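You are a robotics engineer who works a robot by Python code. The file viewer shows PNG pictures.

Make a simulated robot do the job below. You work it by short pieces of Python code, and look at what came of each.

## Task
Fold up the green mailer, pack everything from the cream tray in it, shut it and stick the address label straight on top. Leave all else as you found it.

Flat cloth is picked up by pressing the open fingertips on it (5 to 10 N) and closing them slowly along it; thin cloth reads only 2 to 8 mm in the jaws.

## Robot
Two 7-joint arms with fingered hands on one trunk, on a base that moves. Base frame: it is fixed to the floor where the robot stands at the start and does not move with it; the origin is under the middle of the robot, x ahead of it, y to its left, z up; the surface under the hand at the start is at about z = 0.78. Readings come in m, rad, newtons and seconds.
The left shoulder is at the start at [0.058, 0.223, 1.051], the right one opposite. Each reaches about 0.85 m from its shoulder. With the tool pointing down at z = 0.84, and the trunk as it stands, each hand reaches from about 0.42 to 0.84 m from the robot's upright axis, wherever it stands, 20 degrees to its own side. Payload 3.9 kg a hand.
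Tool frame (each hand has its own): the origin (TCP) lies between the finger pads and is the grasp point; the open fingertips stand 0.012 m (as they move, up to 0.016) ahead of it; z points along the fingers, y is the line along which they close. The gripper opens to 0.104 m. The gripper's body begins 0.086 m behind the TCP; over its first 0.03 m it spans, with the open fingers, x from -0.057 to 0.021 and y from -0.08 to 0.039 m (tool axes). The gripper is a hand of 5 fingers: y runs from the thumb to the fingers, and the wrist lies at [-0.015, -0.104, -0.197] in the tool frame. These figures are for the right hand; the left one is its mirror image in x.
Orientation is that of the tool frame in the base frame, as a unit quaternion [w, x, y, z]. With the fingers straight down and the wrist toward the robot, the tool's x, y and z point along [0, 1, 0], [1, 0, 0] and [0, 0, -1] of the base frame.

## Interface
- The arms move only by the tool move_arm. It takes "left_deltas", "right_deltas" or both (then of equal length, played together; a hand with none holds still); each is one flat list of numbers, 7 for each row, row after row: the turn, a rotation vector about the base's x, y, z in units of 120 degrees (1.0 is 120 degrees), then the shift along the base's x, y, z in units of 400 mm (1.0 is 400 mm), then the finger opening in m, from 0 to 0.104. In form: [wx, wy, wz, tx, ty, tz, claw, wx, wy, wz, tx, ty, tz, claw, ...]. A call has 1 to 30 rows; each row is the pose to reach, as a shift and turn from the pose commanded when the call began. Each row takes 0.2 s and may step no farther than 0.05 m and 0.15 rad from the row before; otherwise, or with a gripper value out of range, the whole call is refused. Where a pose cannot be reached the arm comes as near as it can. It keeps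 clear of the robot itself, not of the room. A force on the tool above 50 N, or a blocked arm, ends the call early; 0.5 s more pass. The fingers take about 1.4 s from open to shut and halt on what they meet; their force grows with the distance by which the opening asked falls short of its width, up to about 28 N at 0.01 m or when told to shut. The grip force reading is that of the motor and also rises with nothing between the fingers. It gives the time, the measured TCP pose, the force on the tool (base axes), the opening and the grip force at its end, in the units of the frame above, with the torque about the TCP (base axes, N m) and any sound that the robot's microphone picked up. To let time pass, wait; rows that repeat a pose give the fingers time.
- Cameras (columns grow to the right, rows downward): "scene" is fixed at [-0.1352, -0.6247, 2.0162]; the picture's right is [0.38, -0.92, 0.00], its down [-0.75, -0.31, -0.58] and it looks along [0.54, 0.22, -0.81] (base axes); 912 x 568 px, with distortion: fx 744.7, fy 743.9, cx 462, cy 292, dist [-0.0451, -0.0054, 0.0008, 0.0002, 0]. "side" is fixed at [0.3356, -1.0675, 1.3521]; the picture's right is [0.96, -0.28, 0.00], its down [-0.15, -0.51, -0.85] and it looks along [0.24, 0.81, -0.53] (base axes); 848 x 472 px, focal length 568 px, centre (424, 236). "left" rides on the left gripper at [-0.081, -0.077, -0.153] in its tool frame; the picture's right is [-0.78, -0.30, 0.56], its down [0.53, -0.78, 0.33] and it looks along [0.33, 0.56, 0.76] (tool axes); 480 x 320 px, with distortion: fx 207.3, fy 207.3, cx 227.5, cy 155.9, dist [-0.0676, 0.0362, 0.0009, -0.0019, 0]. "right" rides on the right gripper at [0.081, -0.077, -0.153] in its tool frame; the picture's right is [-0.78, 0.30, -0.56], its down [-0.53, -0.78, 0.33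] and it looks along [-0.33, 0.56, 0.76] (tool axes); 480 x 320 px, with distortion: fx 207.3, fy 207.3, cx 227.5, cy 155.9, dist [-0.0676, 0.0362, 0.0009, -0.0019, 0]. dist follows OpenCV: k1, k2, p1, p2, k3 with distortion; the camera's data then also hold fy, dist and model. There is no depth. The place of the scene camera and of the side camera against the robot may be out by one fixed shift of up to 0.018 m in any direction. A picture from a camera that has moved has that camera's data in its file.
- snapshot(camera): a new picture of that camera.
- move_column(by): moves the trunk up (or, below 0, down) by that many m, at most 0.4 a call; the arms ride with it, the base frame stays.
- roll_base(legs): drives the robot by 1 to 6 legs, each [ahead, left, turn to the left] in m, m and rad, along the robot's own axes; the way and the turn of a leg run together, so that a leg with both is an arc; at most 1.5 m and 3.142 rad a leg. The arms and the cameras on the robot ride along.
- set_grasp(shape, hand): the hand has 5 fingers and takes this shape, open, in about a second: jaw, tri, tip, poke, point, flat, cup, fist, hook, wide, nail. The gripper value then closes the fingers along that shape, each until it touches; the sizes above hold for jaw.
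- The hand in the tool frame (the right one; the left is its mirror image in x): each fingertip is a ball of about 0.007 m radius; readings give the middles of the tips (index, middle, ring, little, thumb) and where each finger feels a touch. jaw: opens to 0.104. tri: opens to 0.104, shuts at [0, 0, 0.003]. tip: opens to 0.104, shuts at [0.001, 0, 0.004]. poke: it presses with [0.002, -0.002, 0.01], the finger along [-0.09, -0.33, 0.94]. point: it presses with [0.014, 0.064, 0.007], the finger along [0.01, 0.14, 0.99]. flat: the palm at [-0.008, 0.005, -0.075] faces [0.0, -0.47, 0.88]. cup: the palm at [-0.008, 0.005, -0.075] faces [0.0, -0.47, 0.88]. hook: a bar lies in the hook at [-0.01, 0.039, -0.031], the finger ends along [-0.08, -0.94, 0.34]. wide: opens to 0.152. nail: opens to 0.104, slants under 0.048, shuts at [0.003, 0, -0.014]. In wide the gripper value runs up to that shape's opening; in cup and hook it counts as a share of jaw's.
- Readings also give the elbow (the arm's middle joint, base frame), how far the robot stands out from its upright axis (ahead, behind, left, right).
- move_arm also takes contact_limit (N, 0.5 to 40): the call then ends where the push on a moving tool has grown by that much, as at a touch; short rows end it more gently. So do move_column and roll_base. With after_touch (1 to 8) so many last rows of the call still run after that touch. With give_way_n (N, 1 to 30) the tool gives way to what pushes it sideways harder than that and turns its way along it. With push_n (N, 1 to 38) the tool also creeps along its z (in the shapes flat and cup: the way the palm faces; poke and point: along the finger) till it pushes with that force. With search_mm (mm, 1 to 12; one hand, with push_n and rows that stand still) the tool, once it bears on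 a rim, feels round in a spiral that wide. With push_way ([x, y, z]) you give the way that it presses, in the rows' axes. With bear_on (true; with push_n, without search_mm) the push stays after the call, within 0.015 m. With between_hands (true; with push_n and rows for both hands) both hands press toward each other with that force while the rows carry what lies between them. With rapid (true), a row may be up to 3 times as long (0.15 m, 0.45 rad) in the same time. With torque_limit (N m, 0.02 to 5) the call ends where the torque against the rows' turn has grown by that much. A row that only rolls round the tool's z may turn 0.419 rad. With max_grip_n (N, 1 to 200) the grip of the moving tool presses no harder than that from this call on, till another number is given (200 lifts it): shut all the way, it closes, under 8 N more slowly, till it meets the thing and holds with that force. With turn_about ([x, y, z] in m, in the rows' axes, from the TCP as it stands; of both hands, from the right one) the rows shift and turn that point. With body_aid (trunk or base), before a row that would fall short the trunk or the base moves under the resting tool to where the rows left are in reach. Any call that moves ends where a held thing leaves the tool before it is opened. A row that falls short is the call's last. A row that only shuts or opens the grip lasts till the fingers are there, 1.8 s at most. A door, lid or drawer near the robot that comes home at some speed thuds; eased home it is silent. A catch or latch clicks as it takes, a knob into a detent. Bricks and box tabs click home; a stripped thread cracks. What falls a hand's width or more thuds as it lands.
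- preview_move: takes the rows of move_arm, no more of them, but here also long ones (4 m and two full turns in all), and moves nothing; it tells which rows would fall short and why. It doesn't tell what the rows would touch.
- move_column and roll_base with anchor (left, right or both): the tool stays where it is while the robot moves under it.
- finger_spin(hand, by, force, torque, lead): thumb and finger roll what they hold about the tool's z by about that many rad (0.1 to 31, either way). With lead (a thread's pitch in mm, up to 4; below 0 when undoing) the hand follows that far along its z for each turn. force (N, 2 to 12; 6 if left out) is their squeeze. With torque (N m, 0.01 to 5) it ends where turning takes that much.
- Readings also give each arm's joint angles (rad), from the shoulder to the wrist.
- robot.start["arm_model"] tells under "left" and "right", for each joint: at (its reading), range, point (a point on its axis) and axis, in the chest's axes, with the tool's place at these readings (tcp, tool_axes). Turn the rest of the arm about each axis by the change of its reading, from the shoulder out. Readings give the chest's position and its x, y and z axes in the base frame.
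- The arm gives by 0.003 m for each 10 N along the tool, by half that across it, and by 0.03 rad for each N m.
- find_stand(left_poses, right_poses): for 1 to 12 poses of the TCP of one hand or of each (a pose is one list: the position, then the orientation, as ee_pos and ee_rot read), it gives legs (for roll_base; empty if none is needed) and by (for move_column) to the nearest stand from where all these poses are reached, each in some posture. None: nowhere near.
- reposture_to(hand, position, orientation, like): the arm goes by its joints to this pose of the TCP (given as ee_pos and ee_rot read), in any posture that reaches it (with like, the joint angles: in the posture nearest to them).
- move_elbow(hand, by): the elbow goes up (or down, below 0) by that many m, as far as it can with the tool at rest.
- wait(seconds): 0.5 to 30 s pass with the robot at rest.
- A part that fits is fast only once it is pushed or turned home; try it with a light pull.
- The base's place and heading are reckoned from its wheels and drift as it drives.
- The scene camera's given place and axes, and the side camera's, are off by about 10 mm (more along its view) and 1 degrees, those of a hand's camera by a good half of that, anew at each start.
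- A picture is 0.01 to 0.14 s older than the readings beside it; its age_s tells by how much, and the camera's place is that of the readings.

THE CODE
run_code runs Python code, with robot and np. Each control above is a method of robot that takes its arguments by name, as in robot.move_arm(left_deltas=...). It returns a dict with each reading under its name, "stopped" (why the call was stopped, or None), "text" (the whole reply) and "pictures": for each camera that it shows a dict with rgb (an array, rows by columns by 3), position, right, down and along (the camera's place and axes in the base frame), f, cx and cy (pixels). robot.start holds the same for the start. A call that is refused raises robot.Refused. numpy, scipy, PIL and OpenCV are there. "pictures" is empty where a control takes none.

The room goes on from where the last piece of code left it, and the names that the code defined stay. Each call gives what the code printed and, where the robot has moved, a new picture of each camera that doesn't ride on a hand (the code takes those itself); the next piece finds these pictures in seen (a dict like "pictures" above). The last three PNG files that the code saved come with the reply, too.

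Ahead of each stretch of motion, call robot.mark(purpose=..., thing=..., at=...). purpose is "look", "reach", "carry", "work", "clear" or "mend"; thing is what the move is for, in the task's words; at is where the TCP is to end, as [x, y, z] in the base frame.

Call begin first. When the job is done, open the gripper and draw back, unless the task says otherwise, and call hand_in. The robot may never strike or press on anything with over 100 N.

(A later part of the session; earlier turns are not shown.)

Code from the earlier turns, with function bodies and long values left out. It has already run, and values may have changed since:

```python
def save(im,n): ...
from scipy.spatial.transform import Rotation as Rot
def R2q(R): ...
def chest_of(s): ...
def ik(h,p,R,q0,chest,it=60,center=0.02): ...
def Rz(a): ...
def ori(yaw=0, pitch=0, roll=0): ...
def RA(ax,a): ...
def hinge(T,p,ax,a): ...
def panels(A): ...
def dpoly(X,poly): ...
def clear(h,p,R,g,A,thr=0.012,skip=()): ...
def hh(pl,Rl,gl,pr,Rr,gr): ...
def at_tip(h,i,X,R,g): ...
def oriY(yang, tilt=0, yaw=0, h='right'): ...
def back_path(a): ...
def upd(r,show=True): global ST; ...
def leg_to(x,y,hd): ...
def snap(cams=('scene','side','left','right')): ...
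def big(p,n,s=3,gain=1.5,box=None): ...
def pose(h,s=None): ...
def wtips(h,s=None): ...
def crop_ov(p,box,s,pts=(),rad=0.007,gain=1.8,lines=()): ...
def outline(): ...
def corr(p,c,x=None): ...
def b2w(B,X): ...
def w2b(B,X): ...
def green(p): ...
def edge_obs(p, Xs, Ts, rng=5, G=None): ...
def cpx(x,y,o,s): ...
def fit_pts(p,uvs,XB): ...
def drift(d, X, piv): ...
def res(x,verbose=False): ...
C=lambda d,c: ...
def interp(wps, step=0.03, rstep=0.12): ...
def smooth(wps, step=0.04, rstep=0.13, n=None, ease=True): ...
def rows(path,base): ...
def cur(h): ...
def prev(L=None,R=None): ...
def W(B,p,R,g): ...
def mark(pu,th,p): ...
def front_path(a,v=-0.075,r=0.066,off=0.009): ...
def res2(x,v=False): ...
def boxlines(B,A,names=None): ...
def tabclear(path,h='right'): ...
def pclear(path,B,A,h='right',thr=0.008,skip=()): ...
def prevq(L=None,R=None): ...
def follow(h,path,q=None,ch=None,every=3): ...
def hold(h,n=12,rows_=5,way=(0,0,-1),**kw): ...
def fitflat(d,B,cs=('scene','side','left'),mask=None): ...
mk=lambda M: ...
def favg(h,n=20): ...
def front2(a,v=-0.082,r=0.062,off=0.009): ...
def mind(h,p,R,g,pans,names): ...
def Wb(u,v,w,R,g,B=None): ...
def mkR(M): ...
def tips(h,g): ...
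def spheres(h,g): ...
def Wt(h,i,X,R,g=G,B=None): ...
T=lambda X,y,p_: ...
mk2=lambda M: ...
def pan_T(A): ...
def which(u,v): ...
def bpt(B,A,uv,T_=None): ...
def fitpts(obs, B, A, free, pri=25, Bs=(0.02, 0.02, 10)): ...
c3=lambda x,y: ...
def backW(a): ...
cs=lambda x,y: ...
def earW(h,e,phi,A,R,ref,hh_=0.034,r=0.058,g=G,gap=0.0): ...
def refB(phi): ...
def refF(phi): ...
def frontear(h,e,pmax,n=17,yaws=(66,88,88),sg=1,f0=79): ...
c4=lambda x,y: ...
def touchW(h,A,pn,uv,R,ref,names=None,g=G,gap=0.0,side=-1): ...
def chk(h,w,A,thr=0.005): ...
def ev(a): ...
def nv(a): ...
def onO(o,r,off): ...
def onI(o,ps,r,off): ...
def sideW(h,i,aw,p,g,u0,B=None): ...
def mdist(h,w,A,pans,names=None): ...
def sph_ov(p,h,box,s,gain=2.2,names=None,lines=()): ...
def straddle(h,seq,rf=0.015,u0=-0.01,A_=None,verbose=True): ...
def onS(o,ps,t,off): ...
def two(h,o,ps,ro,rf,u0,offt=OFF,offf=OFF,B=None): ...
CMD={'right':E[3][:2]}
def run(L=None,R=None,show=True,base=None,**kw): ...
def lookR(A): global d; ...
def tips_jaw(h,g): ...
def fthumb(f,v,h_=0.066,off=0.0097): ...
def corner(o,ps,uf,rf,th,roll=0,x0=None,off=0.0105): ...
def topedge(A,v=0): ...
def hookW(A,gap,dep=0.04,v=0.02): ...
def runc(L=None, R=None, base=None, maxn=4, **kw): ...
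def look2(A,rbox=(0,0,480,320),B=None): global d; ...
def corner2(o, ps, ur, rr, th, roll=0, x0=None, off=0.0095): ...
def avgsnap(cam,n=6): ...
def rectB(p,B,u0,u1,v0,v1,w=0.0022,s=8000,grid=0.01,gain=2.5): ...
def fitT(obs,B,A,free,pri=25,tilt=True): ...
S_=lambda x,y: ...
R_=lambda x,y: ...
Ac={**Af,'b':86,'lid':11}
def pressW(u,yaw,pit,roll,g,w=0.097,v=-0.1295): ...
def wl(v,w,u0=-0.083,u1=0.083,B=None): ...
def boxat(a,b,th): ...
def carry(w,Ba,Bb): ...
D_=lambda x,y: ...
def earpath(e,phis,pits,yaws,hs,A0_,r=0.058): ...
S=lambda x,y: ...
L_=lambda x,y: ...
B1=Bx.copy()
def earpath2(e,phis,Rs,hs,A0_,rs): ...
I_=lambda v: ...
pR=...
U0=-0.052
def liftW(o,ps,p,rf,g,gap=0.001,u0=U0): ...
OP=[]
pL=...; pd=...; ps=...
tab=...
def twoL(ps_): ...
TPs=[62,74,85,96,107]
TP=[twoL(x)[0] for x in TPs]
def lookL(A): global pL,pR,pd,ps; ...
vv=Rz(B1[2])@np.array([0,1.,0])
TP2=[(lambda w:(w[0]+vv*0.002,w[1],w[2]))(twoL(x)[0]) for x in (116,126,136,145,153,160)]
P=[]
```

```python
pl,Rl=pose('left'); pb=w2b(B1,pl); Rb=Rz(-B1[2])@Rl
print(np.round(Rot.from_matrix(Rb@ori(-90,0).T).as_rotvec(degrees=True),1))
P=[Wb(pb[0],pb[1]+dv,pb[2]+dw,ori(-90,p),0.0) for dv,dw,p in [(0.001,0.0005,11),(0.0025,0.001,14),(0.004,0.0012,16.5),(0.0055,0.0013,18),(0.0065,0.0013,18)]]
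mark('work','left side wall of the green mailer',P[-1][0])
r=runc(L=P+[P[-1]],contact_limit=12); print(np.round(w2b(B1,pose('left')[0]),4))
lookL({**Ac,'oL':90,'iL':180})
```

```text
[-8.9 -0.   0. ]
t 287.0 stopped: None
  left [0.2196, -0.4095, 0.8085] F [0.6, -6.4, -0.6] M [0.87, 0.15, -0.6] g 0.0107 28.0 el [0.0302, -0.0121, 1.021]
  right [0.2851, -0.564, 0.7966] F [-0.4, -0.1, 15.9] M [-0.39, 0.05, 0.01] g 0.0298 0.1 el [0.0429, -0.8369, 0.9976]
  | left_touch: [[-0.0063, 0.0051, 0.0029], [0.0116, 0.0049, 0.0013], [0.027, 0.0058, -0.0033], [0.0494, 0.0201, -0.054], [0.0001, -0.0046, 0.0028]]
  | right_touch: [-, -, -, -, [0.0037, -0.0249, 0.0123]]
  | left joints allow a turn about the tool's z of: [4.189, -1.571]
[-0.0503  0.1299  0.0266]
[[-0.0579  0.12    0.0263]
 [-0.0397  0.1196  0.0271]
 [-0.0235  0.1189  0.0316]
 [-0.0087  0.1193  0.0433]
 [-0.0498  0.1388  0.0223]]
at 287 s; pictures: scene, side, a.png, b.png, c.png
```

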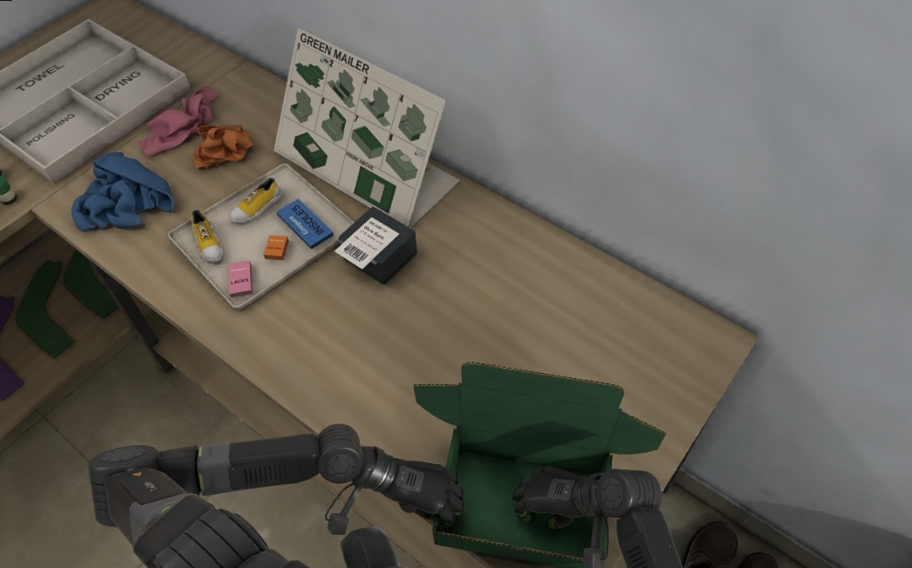

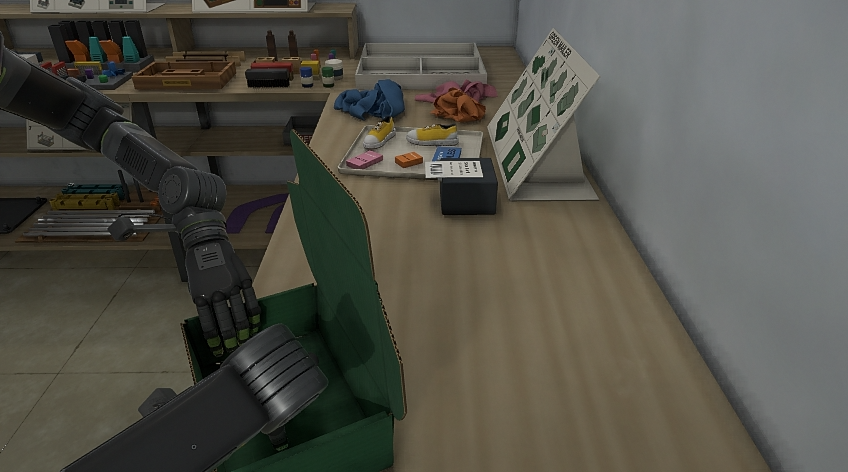

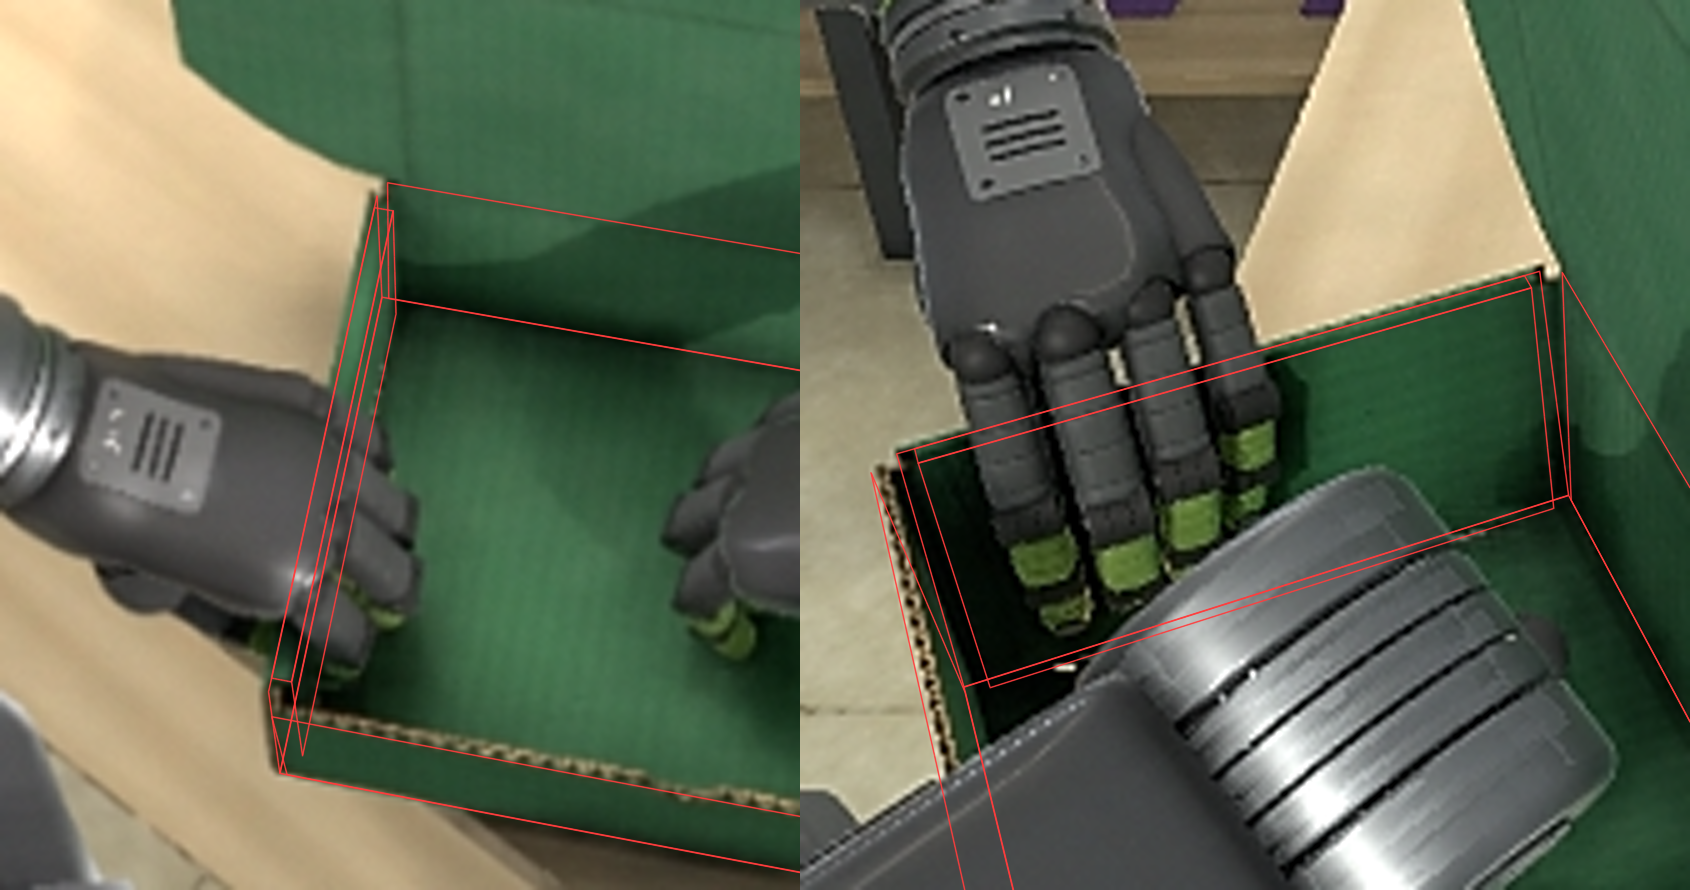

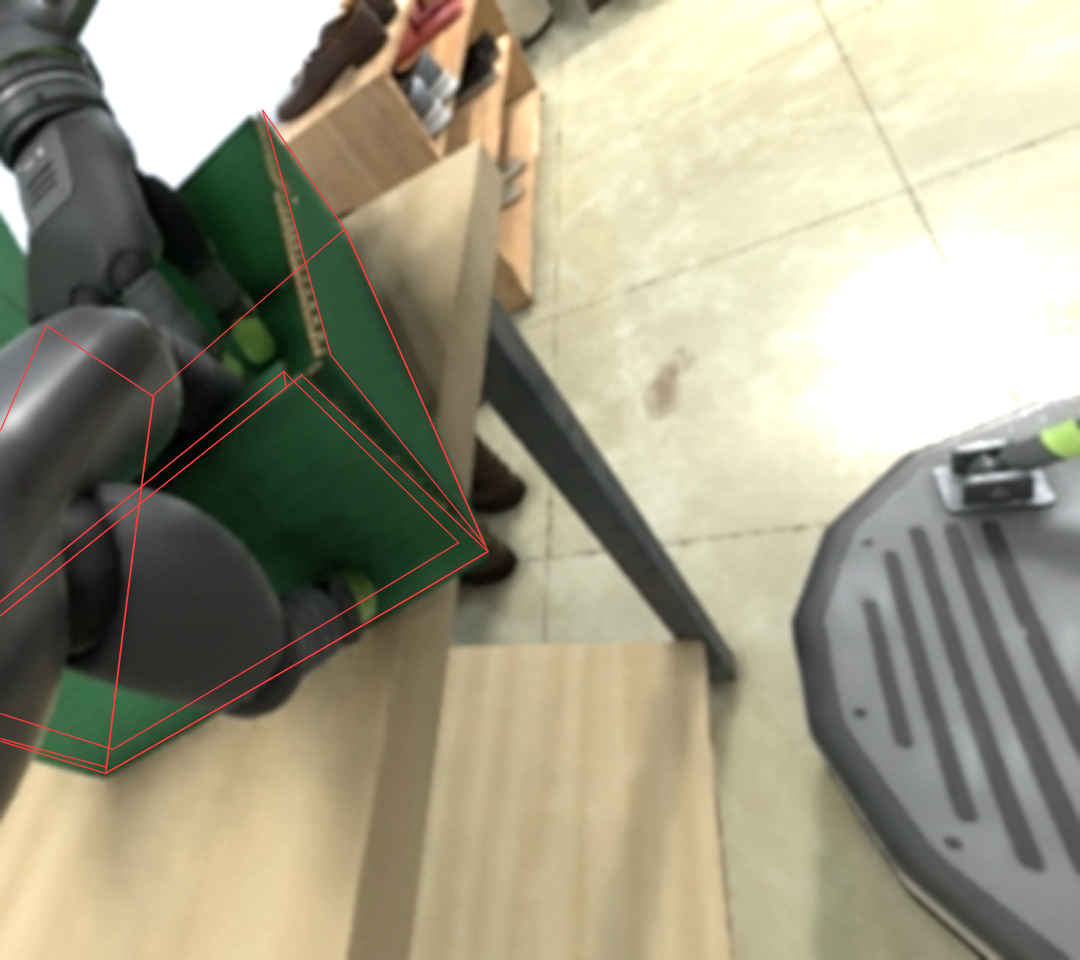

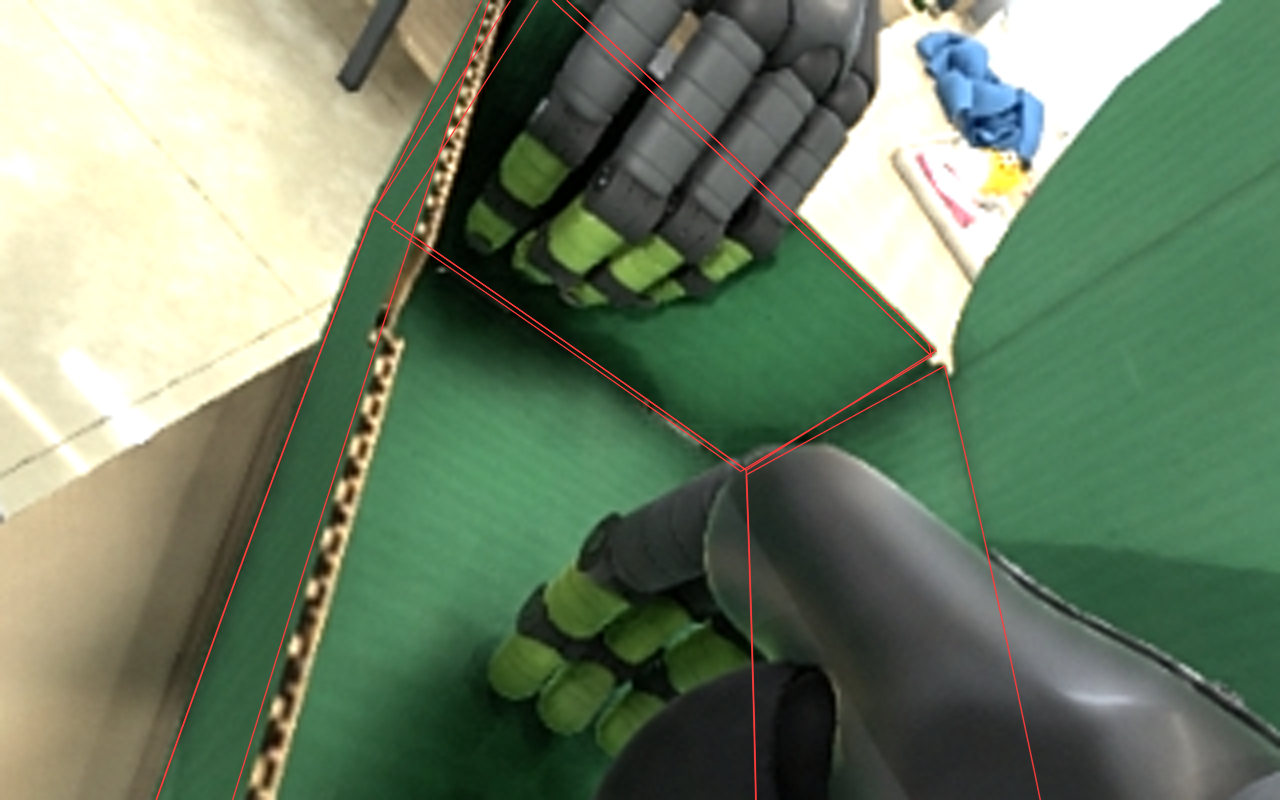

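```python
pl,Rl=pose('left'); pb=w2b(B1,pl)
P=[Wb(pb[0],pb[1]+dv,pb[2]+dw,ori(-90,p),0.0) for dv,dw,p in [(-0.0005,-0.001,13),(-0.001,-0.002,9),(-0.0012,-0.003,6)]]
P=[(w[0],w[1]@(Rz(B1[2])@ori(-90,18)).T@Rl if False else w[1],w[2]) for w in P]
print(np.round(Rot.from_matrix(Rz(-B1[2])@Rl@ori(-90,0).T).as_rotvec(degrees=True),1))
def pressR(u,yaw,pit,g,w,v):
    R=ori(yaw,pit); t=tips('right',g); m=(t[0]+t[1])/2
    return W(B1,np.array([u,v,w])-R@m,R,g)
Ac.update({'oL':90,'iL':180,'b':88,'f':87,'lid':4,'ebL':90,'efL':90})
for u in (0.028,0.034,0.04):
  for yaw,pit in ((78,25),(72,25),(78,35),(70,35)):
    w=pressR(u,yaw,pit,0.02,0.095,0.1265); print(u,yaw,pit,hh(P[-1][0],P[-1][1],0.01,w[0],w[1],0.02),round(mdist('right',w,Ac,['lid','tuck','dL','b'])*1000),round(mdist('right',w,Ac,['iL'],['th','thT'])*1000))
```

```text
[-16.6   0.1  -0.9]
0.028 78 25 (3, 'palm', 'ix') 8 22
0.028 72 25 (4, 'palm', 'ix') 11 21
0.028 78 35 (3, 'palm', 'ix') 11 19
0.028 70 35 (3, 'palm', 'ix') 15 18
0.034 78 25 (9, 'palm', 'ix') 2 22
0.034 72 25 (10, 'palm', 'ix') 5 21
0.034 78 35 (8, 'palm', 'ix') 5 19
0.034 70 35 (8, 'palm', 'ix') 9 18
0.04 78 25 (15, 'palm', 'ix') -4 22
0.04 72 25 (15, 'palm', 'ix') -1 21
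0.04 78 35 (14, 'palm', 'ix') -1 19
0.04 70 35 (14, 'palm', 'ix') 3 18
at 287 s; pictures: none, as the robot has not moved
```

```python
mark('work','left side wall of the green mailer',P[-1][0])
Pq=[(w[0],w[1]@Rot.from_euler('x',0).as_matrix(),w[2]) for w in P]
r=runc(L=P,base='cmd'); print(np.round(w2b(B1,pose('left')[0]),4))
pr,Rr=pose('right'); pbr=w2b(B1,pr)
we=pressR(0.034,74,28,0.02,0.112,0.1245)
PR=smooth([(pr,Rr,0.03),Wb(pbr[0]+0.004,pbr[1]+0.005,0.06,ori(77,8),0.026),Wb(0.02,0.05,0.118,ori(75,22),0.02),we])
pl,Rl=pose('left')
for w in PR: print(np.round(w2b(B1,w[0]),3),chk('right',w,Ac,0.008)[:3],hh(pl,Rl,0.01,w[0],w[1],w[2])[0])
pv=prevq(R=PR); print(pv)
if 'every row' in pv and not r['stopped']:
    mark('reach','left side wall of the green mailer',we[0])
    r=runc(R=PR); CMD['right']=None
    print(np.round(w2b(B1,pose('right')[0]),4),np.round(w2b(B1,we[0]),4)); print(np.round([w2b(B1,t) for t in wtips('right')],4))
    lookL(Ac)
    save(crop_ov(pR,(140,100,340,300),5.5,wtips('right'),gain=2.5,lines=[wl(0.134,0.085),wl(0.124,0.085)]),'c.png')
```

```text
t 288.0 stopped: None
  left [0.219, -0.4117, 0.8082] F [-1.2, -0.3, 5.7] M [0.01, -0.02, -0.09] g 0.0088 28.1 el [0.0443, -0.0341, 1.0068]
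  right [0.285, -0.5626, 0.7959] F [-0.5, 0.4, 13.8] M [-0.39, 0.02, 0.03] g 0.0305 0.1 el [0.0432, -0.8362, 0.9996]
  | left_touch: [[-0.0062, 0.0051, 0.0027], [0.0109, 0.0048, 0.001], [0.0276, 0.0043, -0.0021], [0.0424, 0.007, -0.0146], [0.0002, -0.0037, 0.002]]
  | right_touch: [-, -, -, -, [0.0047, -0.0259, 0.0131]]
  | left joints allow a turn about the tool's z of: [4.189, -1.745]
[-0.0513  0.1279  0.0263]
[-0.015 -0.031  0.045] [] 75
[-0.009 -0.022  0.074] [] 77
[0.006 0.008 0.103] [] 63
[0.019 0.046 0.118] [] 38
[0.025 0.08  0.116] [(6, 'lid', 'li'), (6, 'lid', 'palm')] 16
[0.027 0.109 0.107] [(5, 'lid', 'li'), (6, 'lid', 'palm')] 11
every row is in reach
t 290.3 stopped: None
  left [0.2193, -0.4122, 0.8082] F [-2.9, 0.0, 7.4] M [-0.01, 0.03, -0.07] g 0.0083 28.2 el [0.0443, -0.0341, 1.0068]
  right [0.3007, -0.4149, 0.879] F [0.3, 0.0, 0.0] M [-0.02, 0.01, 0.01] g 0.0191 0.1 el [0.0508, -0.7691, 0.9747]
  | left_touch: [[-0.0062, 0.0052, 0.0031], [0.012, 0.0049, 0.0008], [0.027, 0.005, -0.0016], [0.0415, 0.0062, -0.0145], [0.0, -0.0053, 0.0025]]
  | right joints allow a turn about the tool's z of: [1.571, -1.745]
[0.0281 0.1083 0.0971] [0.027  0.109  0.1075]
[[0.0273 0.1273 0.1019]
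 [0.0433 0.122  0.1016]
 [0.0581 0.1163 0.1054]
 [0.0723 0.1078 0.1164]
 [0.0239 0.0943 0.0863]]
[[-0.0567  0.1183  0.0248]
 [-0.0389  0.1184  0.0256]
 [-0.0238  0.1175  0.0295]
 [-0.0087  0.1174  0.0406]
 [-0.0511  0.1367  0.0231]]
at 290 s; pictures: scene, side, a.png, b.png, c.png
```

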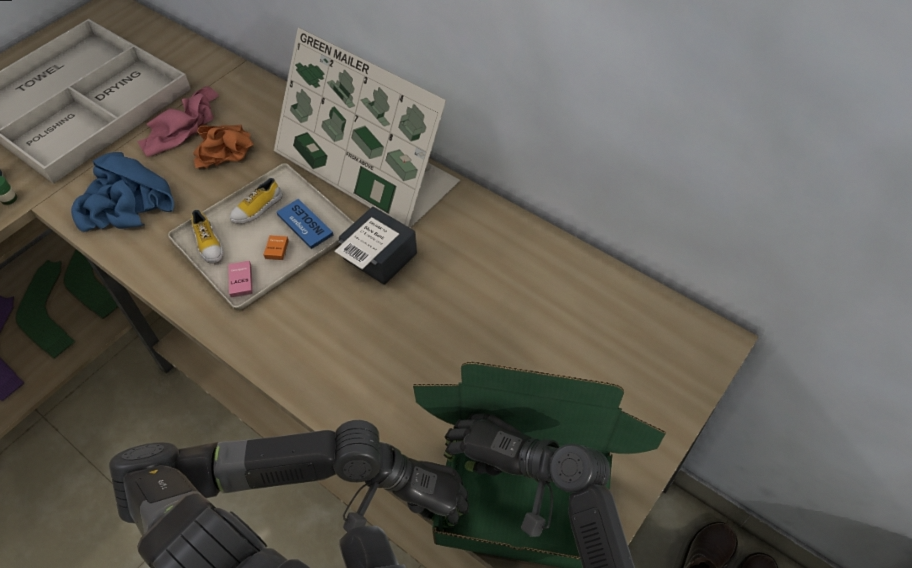

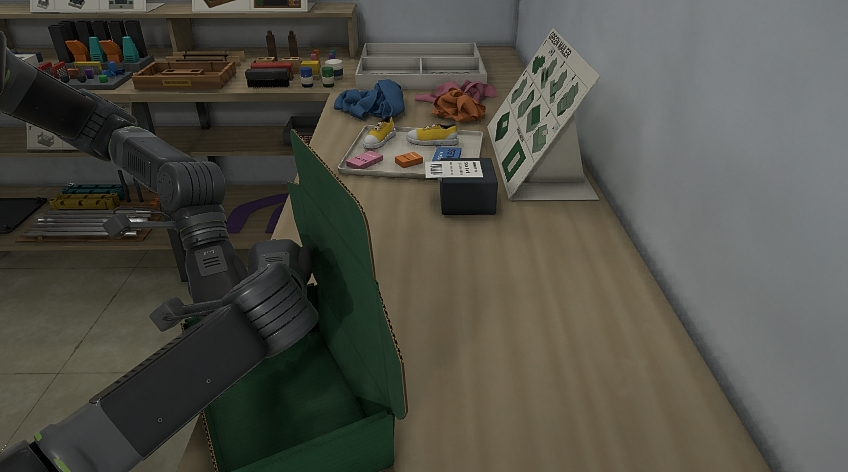

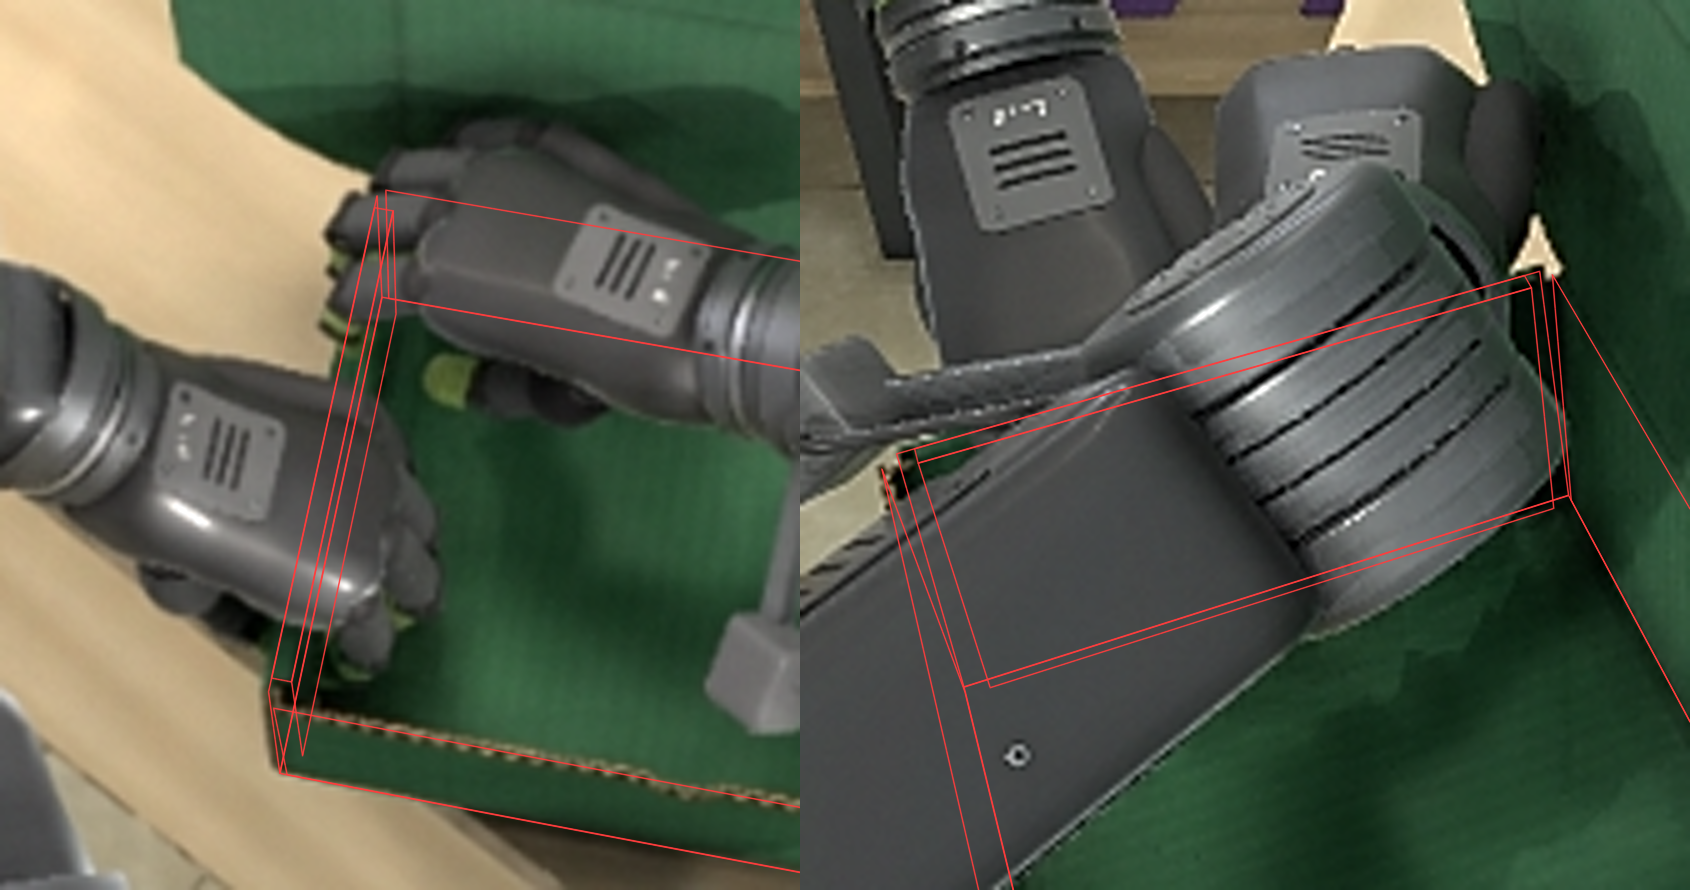

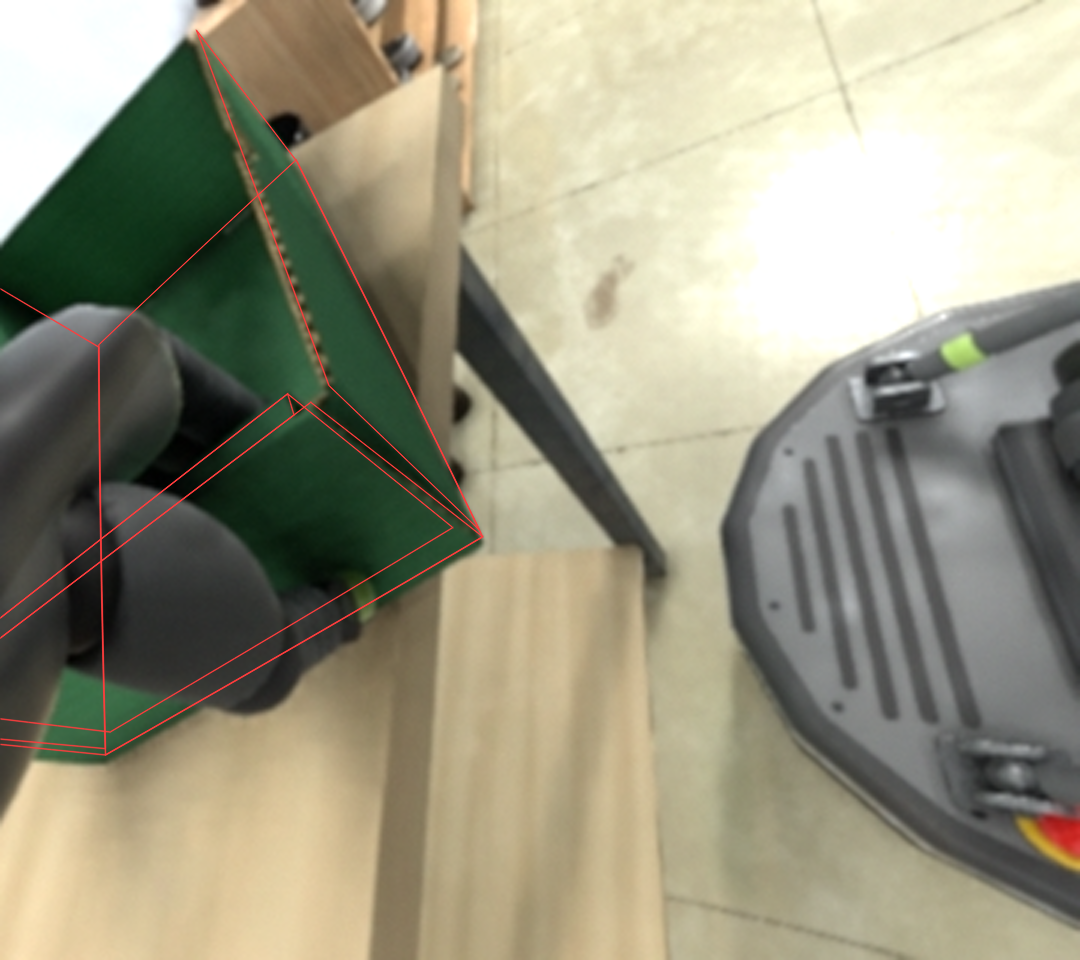

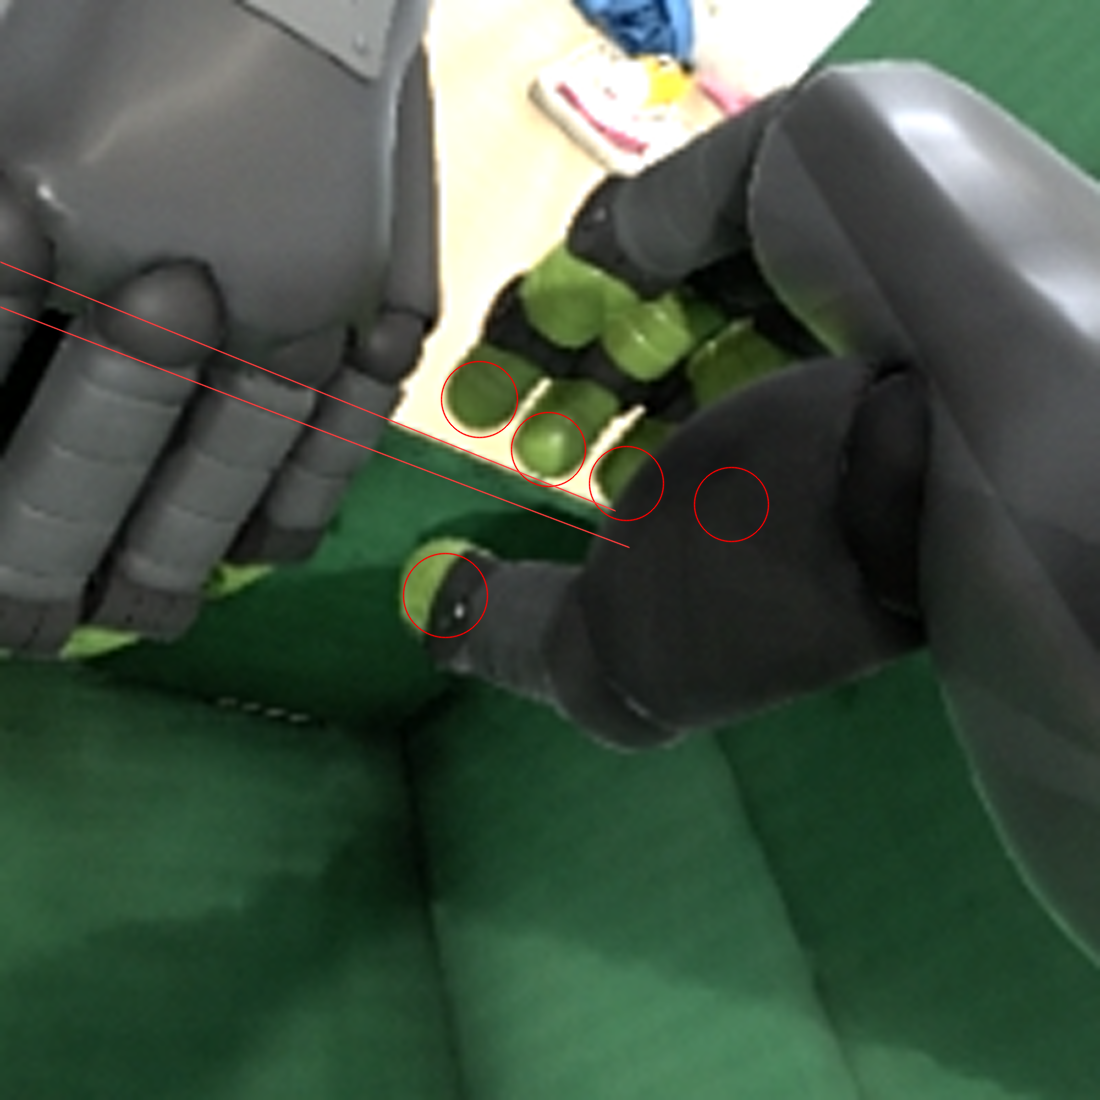

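```python
pr,Rr=pose('right')
mark('work','left side wall of the green mailer',pr+[0,0,-0.01])
r=run(R=[(pr+[0,0,-0.004]+vv*0.0007,Rr,0.02)]+[(pr+[0,0,-0.006]+vv*0.0007,Rr,0.02)]*9,push_n=34,bear_on=True,push_way=[0,0,-1]); CMD['right']=None
print(np.round([w2b(B1,t) for t in wtips('right')],4))
if 'click' not in r['text']:
    pl,Rl=pose('left'); r=run(L=[(pl,Rl,0.0)]*5,max_grip_n=8); CMD['left']=None
    print(np.round([w2b(B1,t) for t in wtips('right')],4))
lookL(Ac)
save(crop_ov(pR,(140,100,340,300),5.5,wtips('right'),gain=3,lines=[wl(0.134,0.085),wl(0.124,0.085)]),'c.png')
```

```text
t 292.8 stopped: None
  left [0.2198, -0.4109, 0.8082] F [0.4, 0.1, 5.2] M [0.06, 0.11, -0.14] g 0.0073 27.7 el [0.0447, -0.0333, 1.0039]
  right [0.3001, -0.4121, 0.8611] F [-0.2, -0.7, 37.0] M [0.81, 0.16, -0.04] g 0.0197 0.0 el [0.045, -0.7565, 0.965]
  | left_touch: [[-0.0058, 0.0046, 0.0026], [0.0101, 0.0044, 0.0011], [0.028, 0.0039, -0.0025], [0.0419, 0.0046, -0.0133], [0.0001, -0.0048, 0.0023]]
  | right_touch: [[0.007, 0.0208, 0.007], [-0.0073, 0.0197, 0.0078], -, -, -]
  | right joints allow a turn about the tool's z of: [1.396, -1.222]
  | heard: click, click
[[0.0275 0.1344 0.087 ]
 [0.0427 0.1221 0.0836]
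 [0.058  0.1187 0.0884]
 [0.0719 0.1097 0.0992]
 [0.0241 0.0977 0.0676]]
[[-0.056   0.12    0.0239]
 [-0.0405  0.119   0.0264]
 [-0.0234  0.1205  0.0296]
 [-0.008   0.1202  0.0404]
 [-0.0503  0.1379  0.0231]]
at 293 s; pictures: scene, side, a.png, b.png, c.png
```

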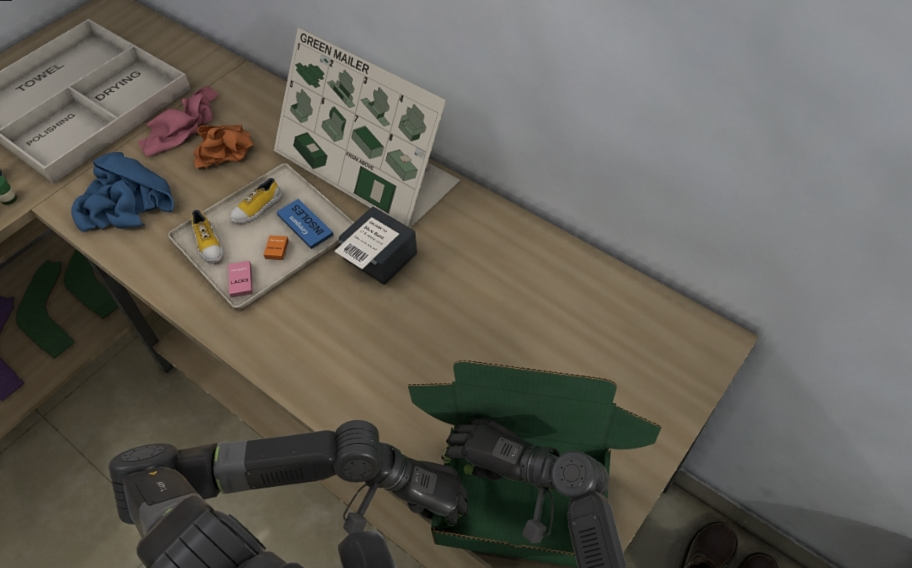

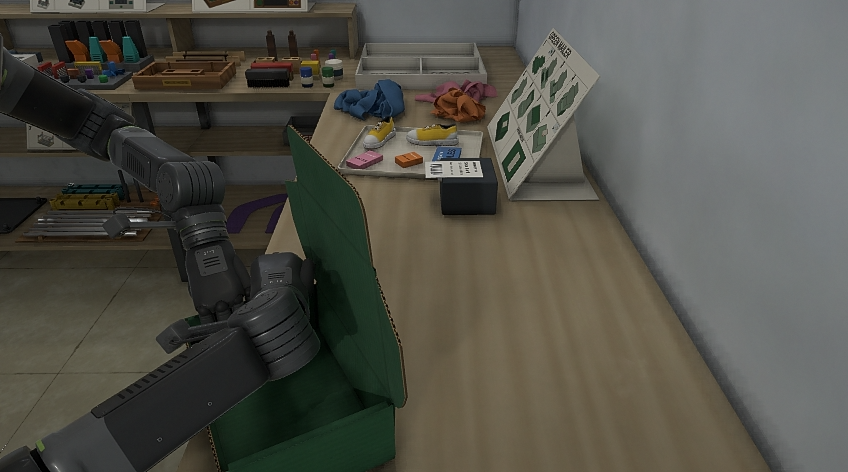

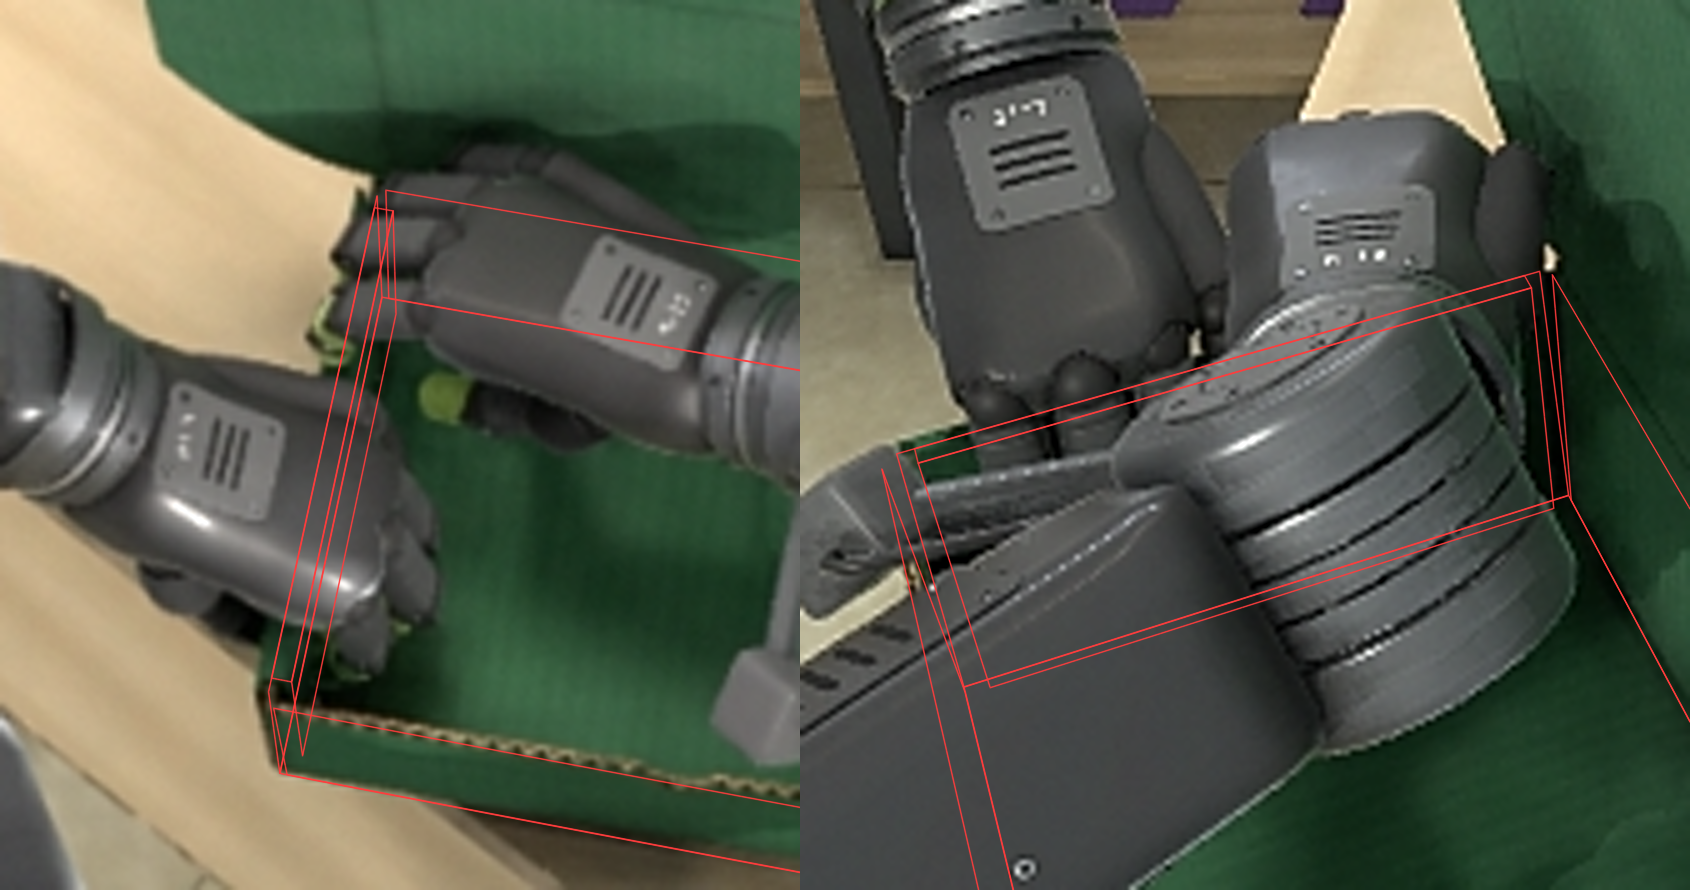

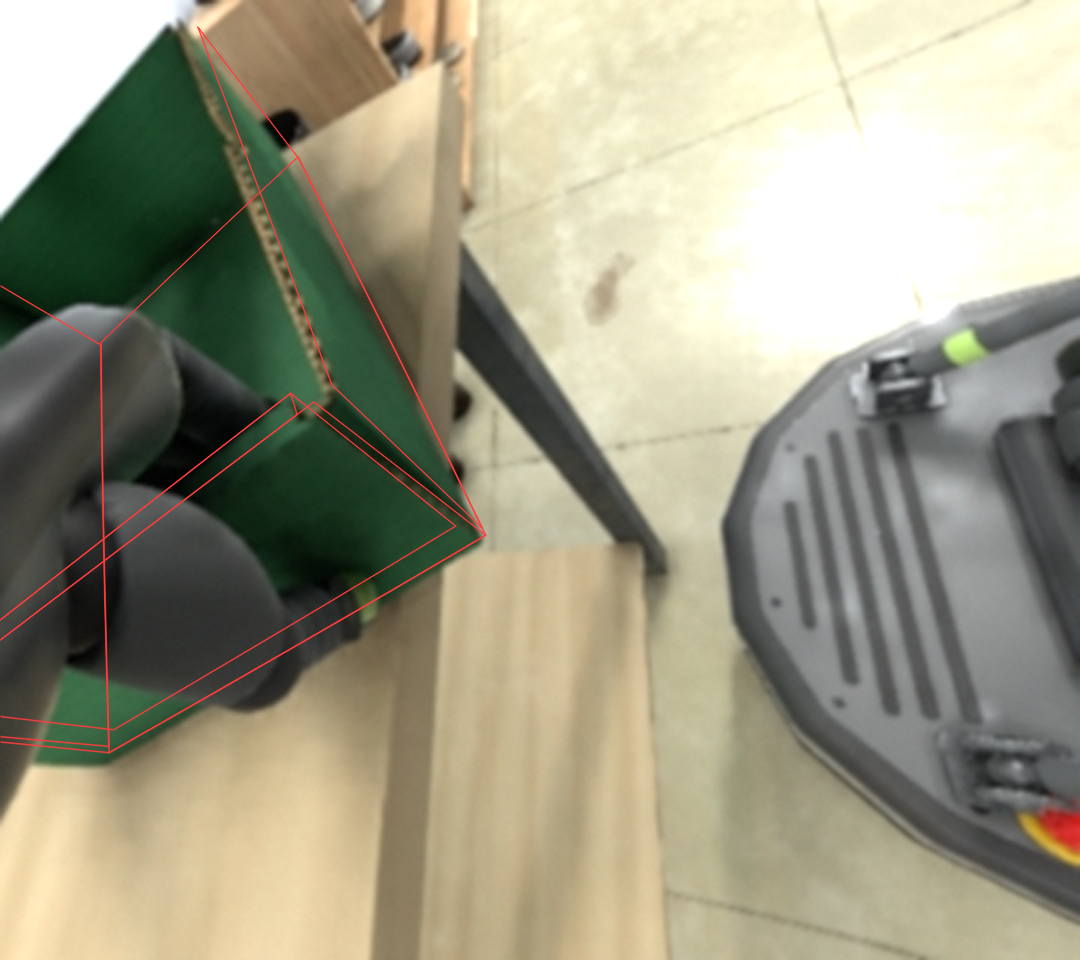

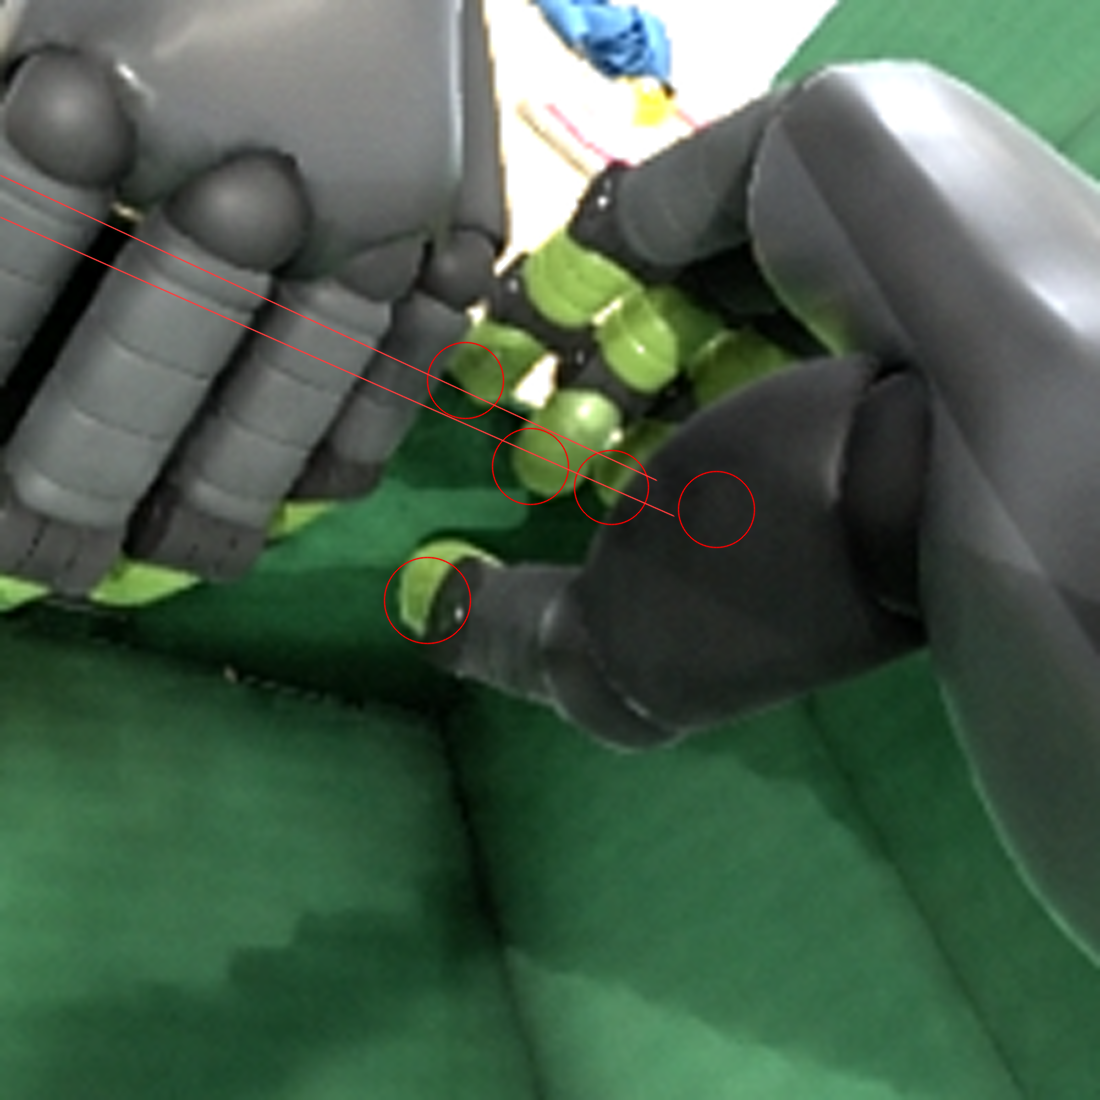

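```python
ps=avgsnap('scene',16); pd=avgsnap('side',16)
save(crop_ov(ps,(160,150,430,320),6,(),gain=1.5),'a.png')
save(crop_ov(pd,(330,105,510,220),9,(),gain=1.4),'b.png')
```

```text
at 293 s; pictures: a.png, b.png
```

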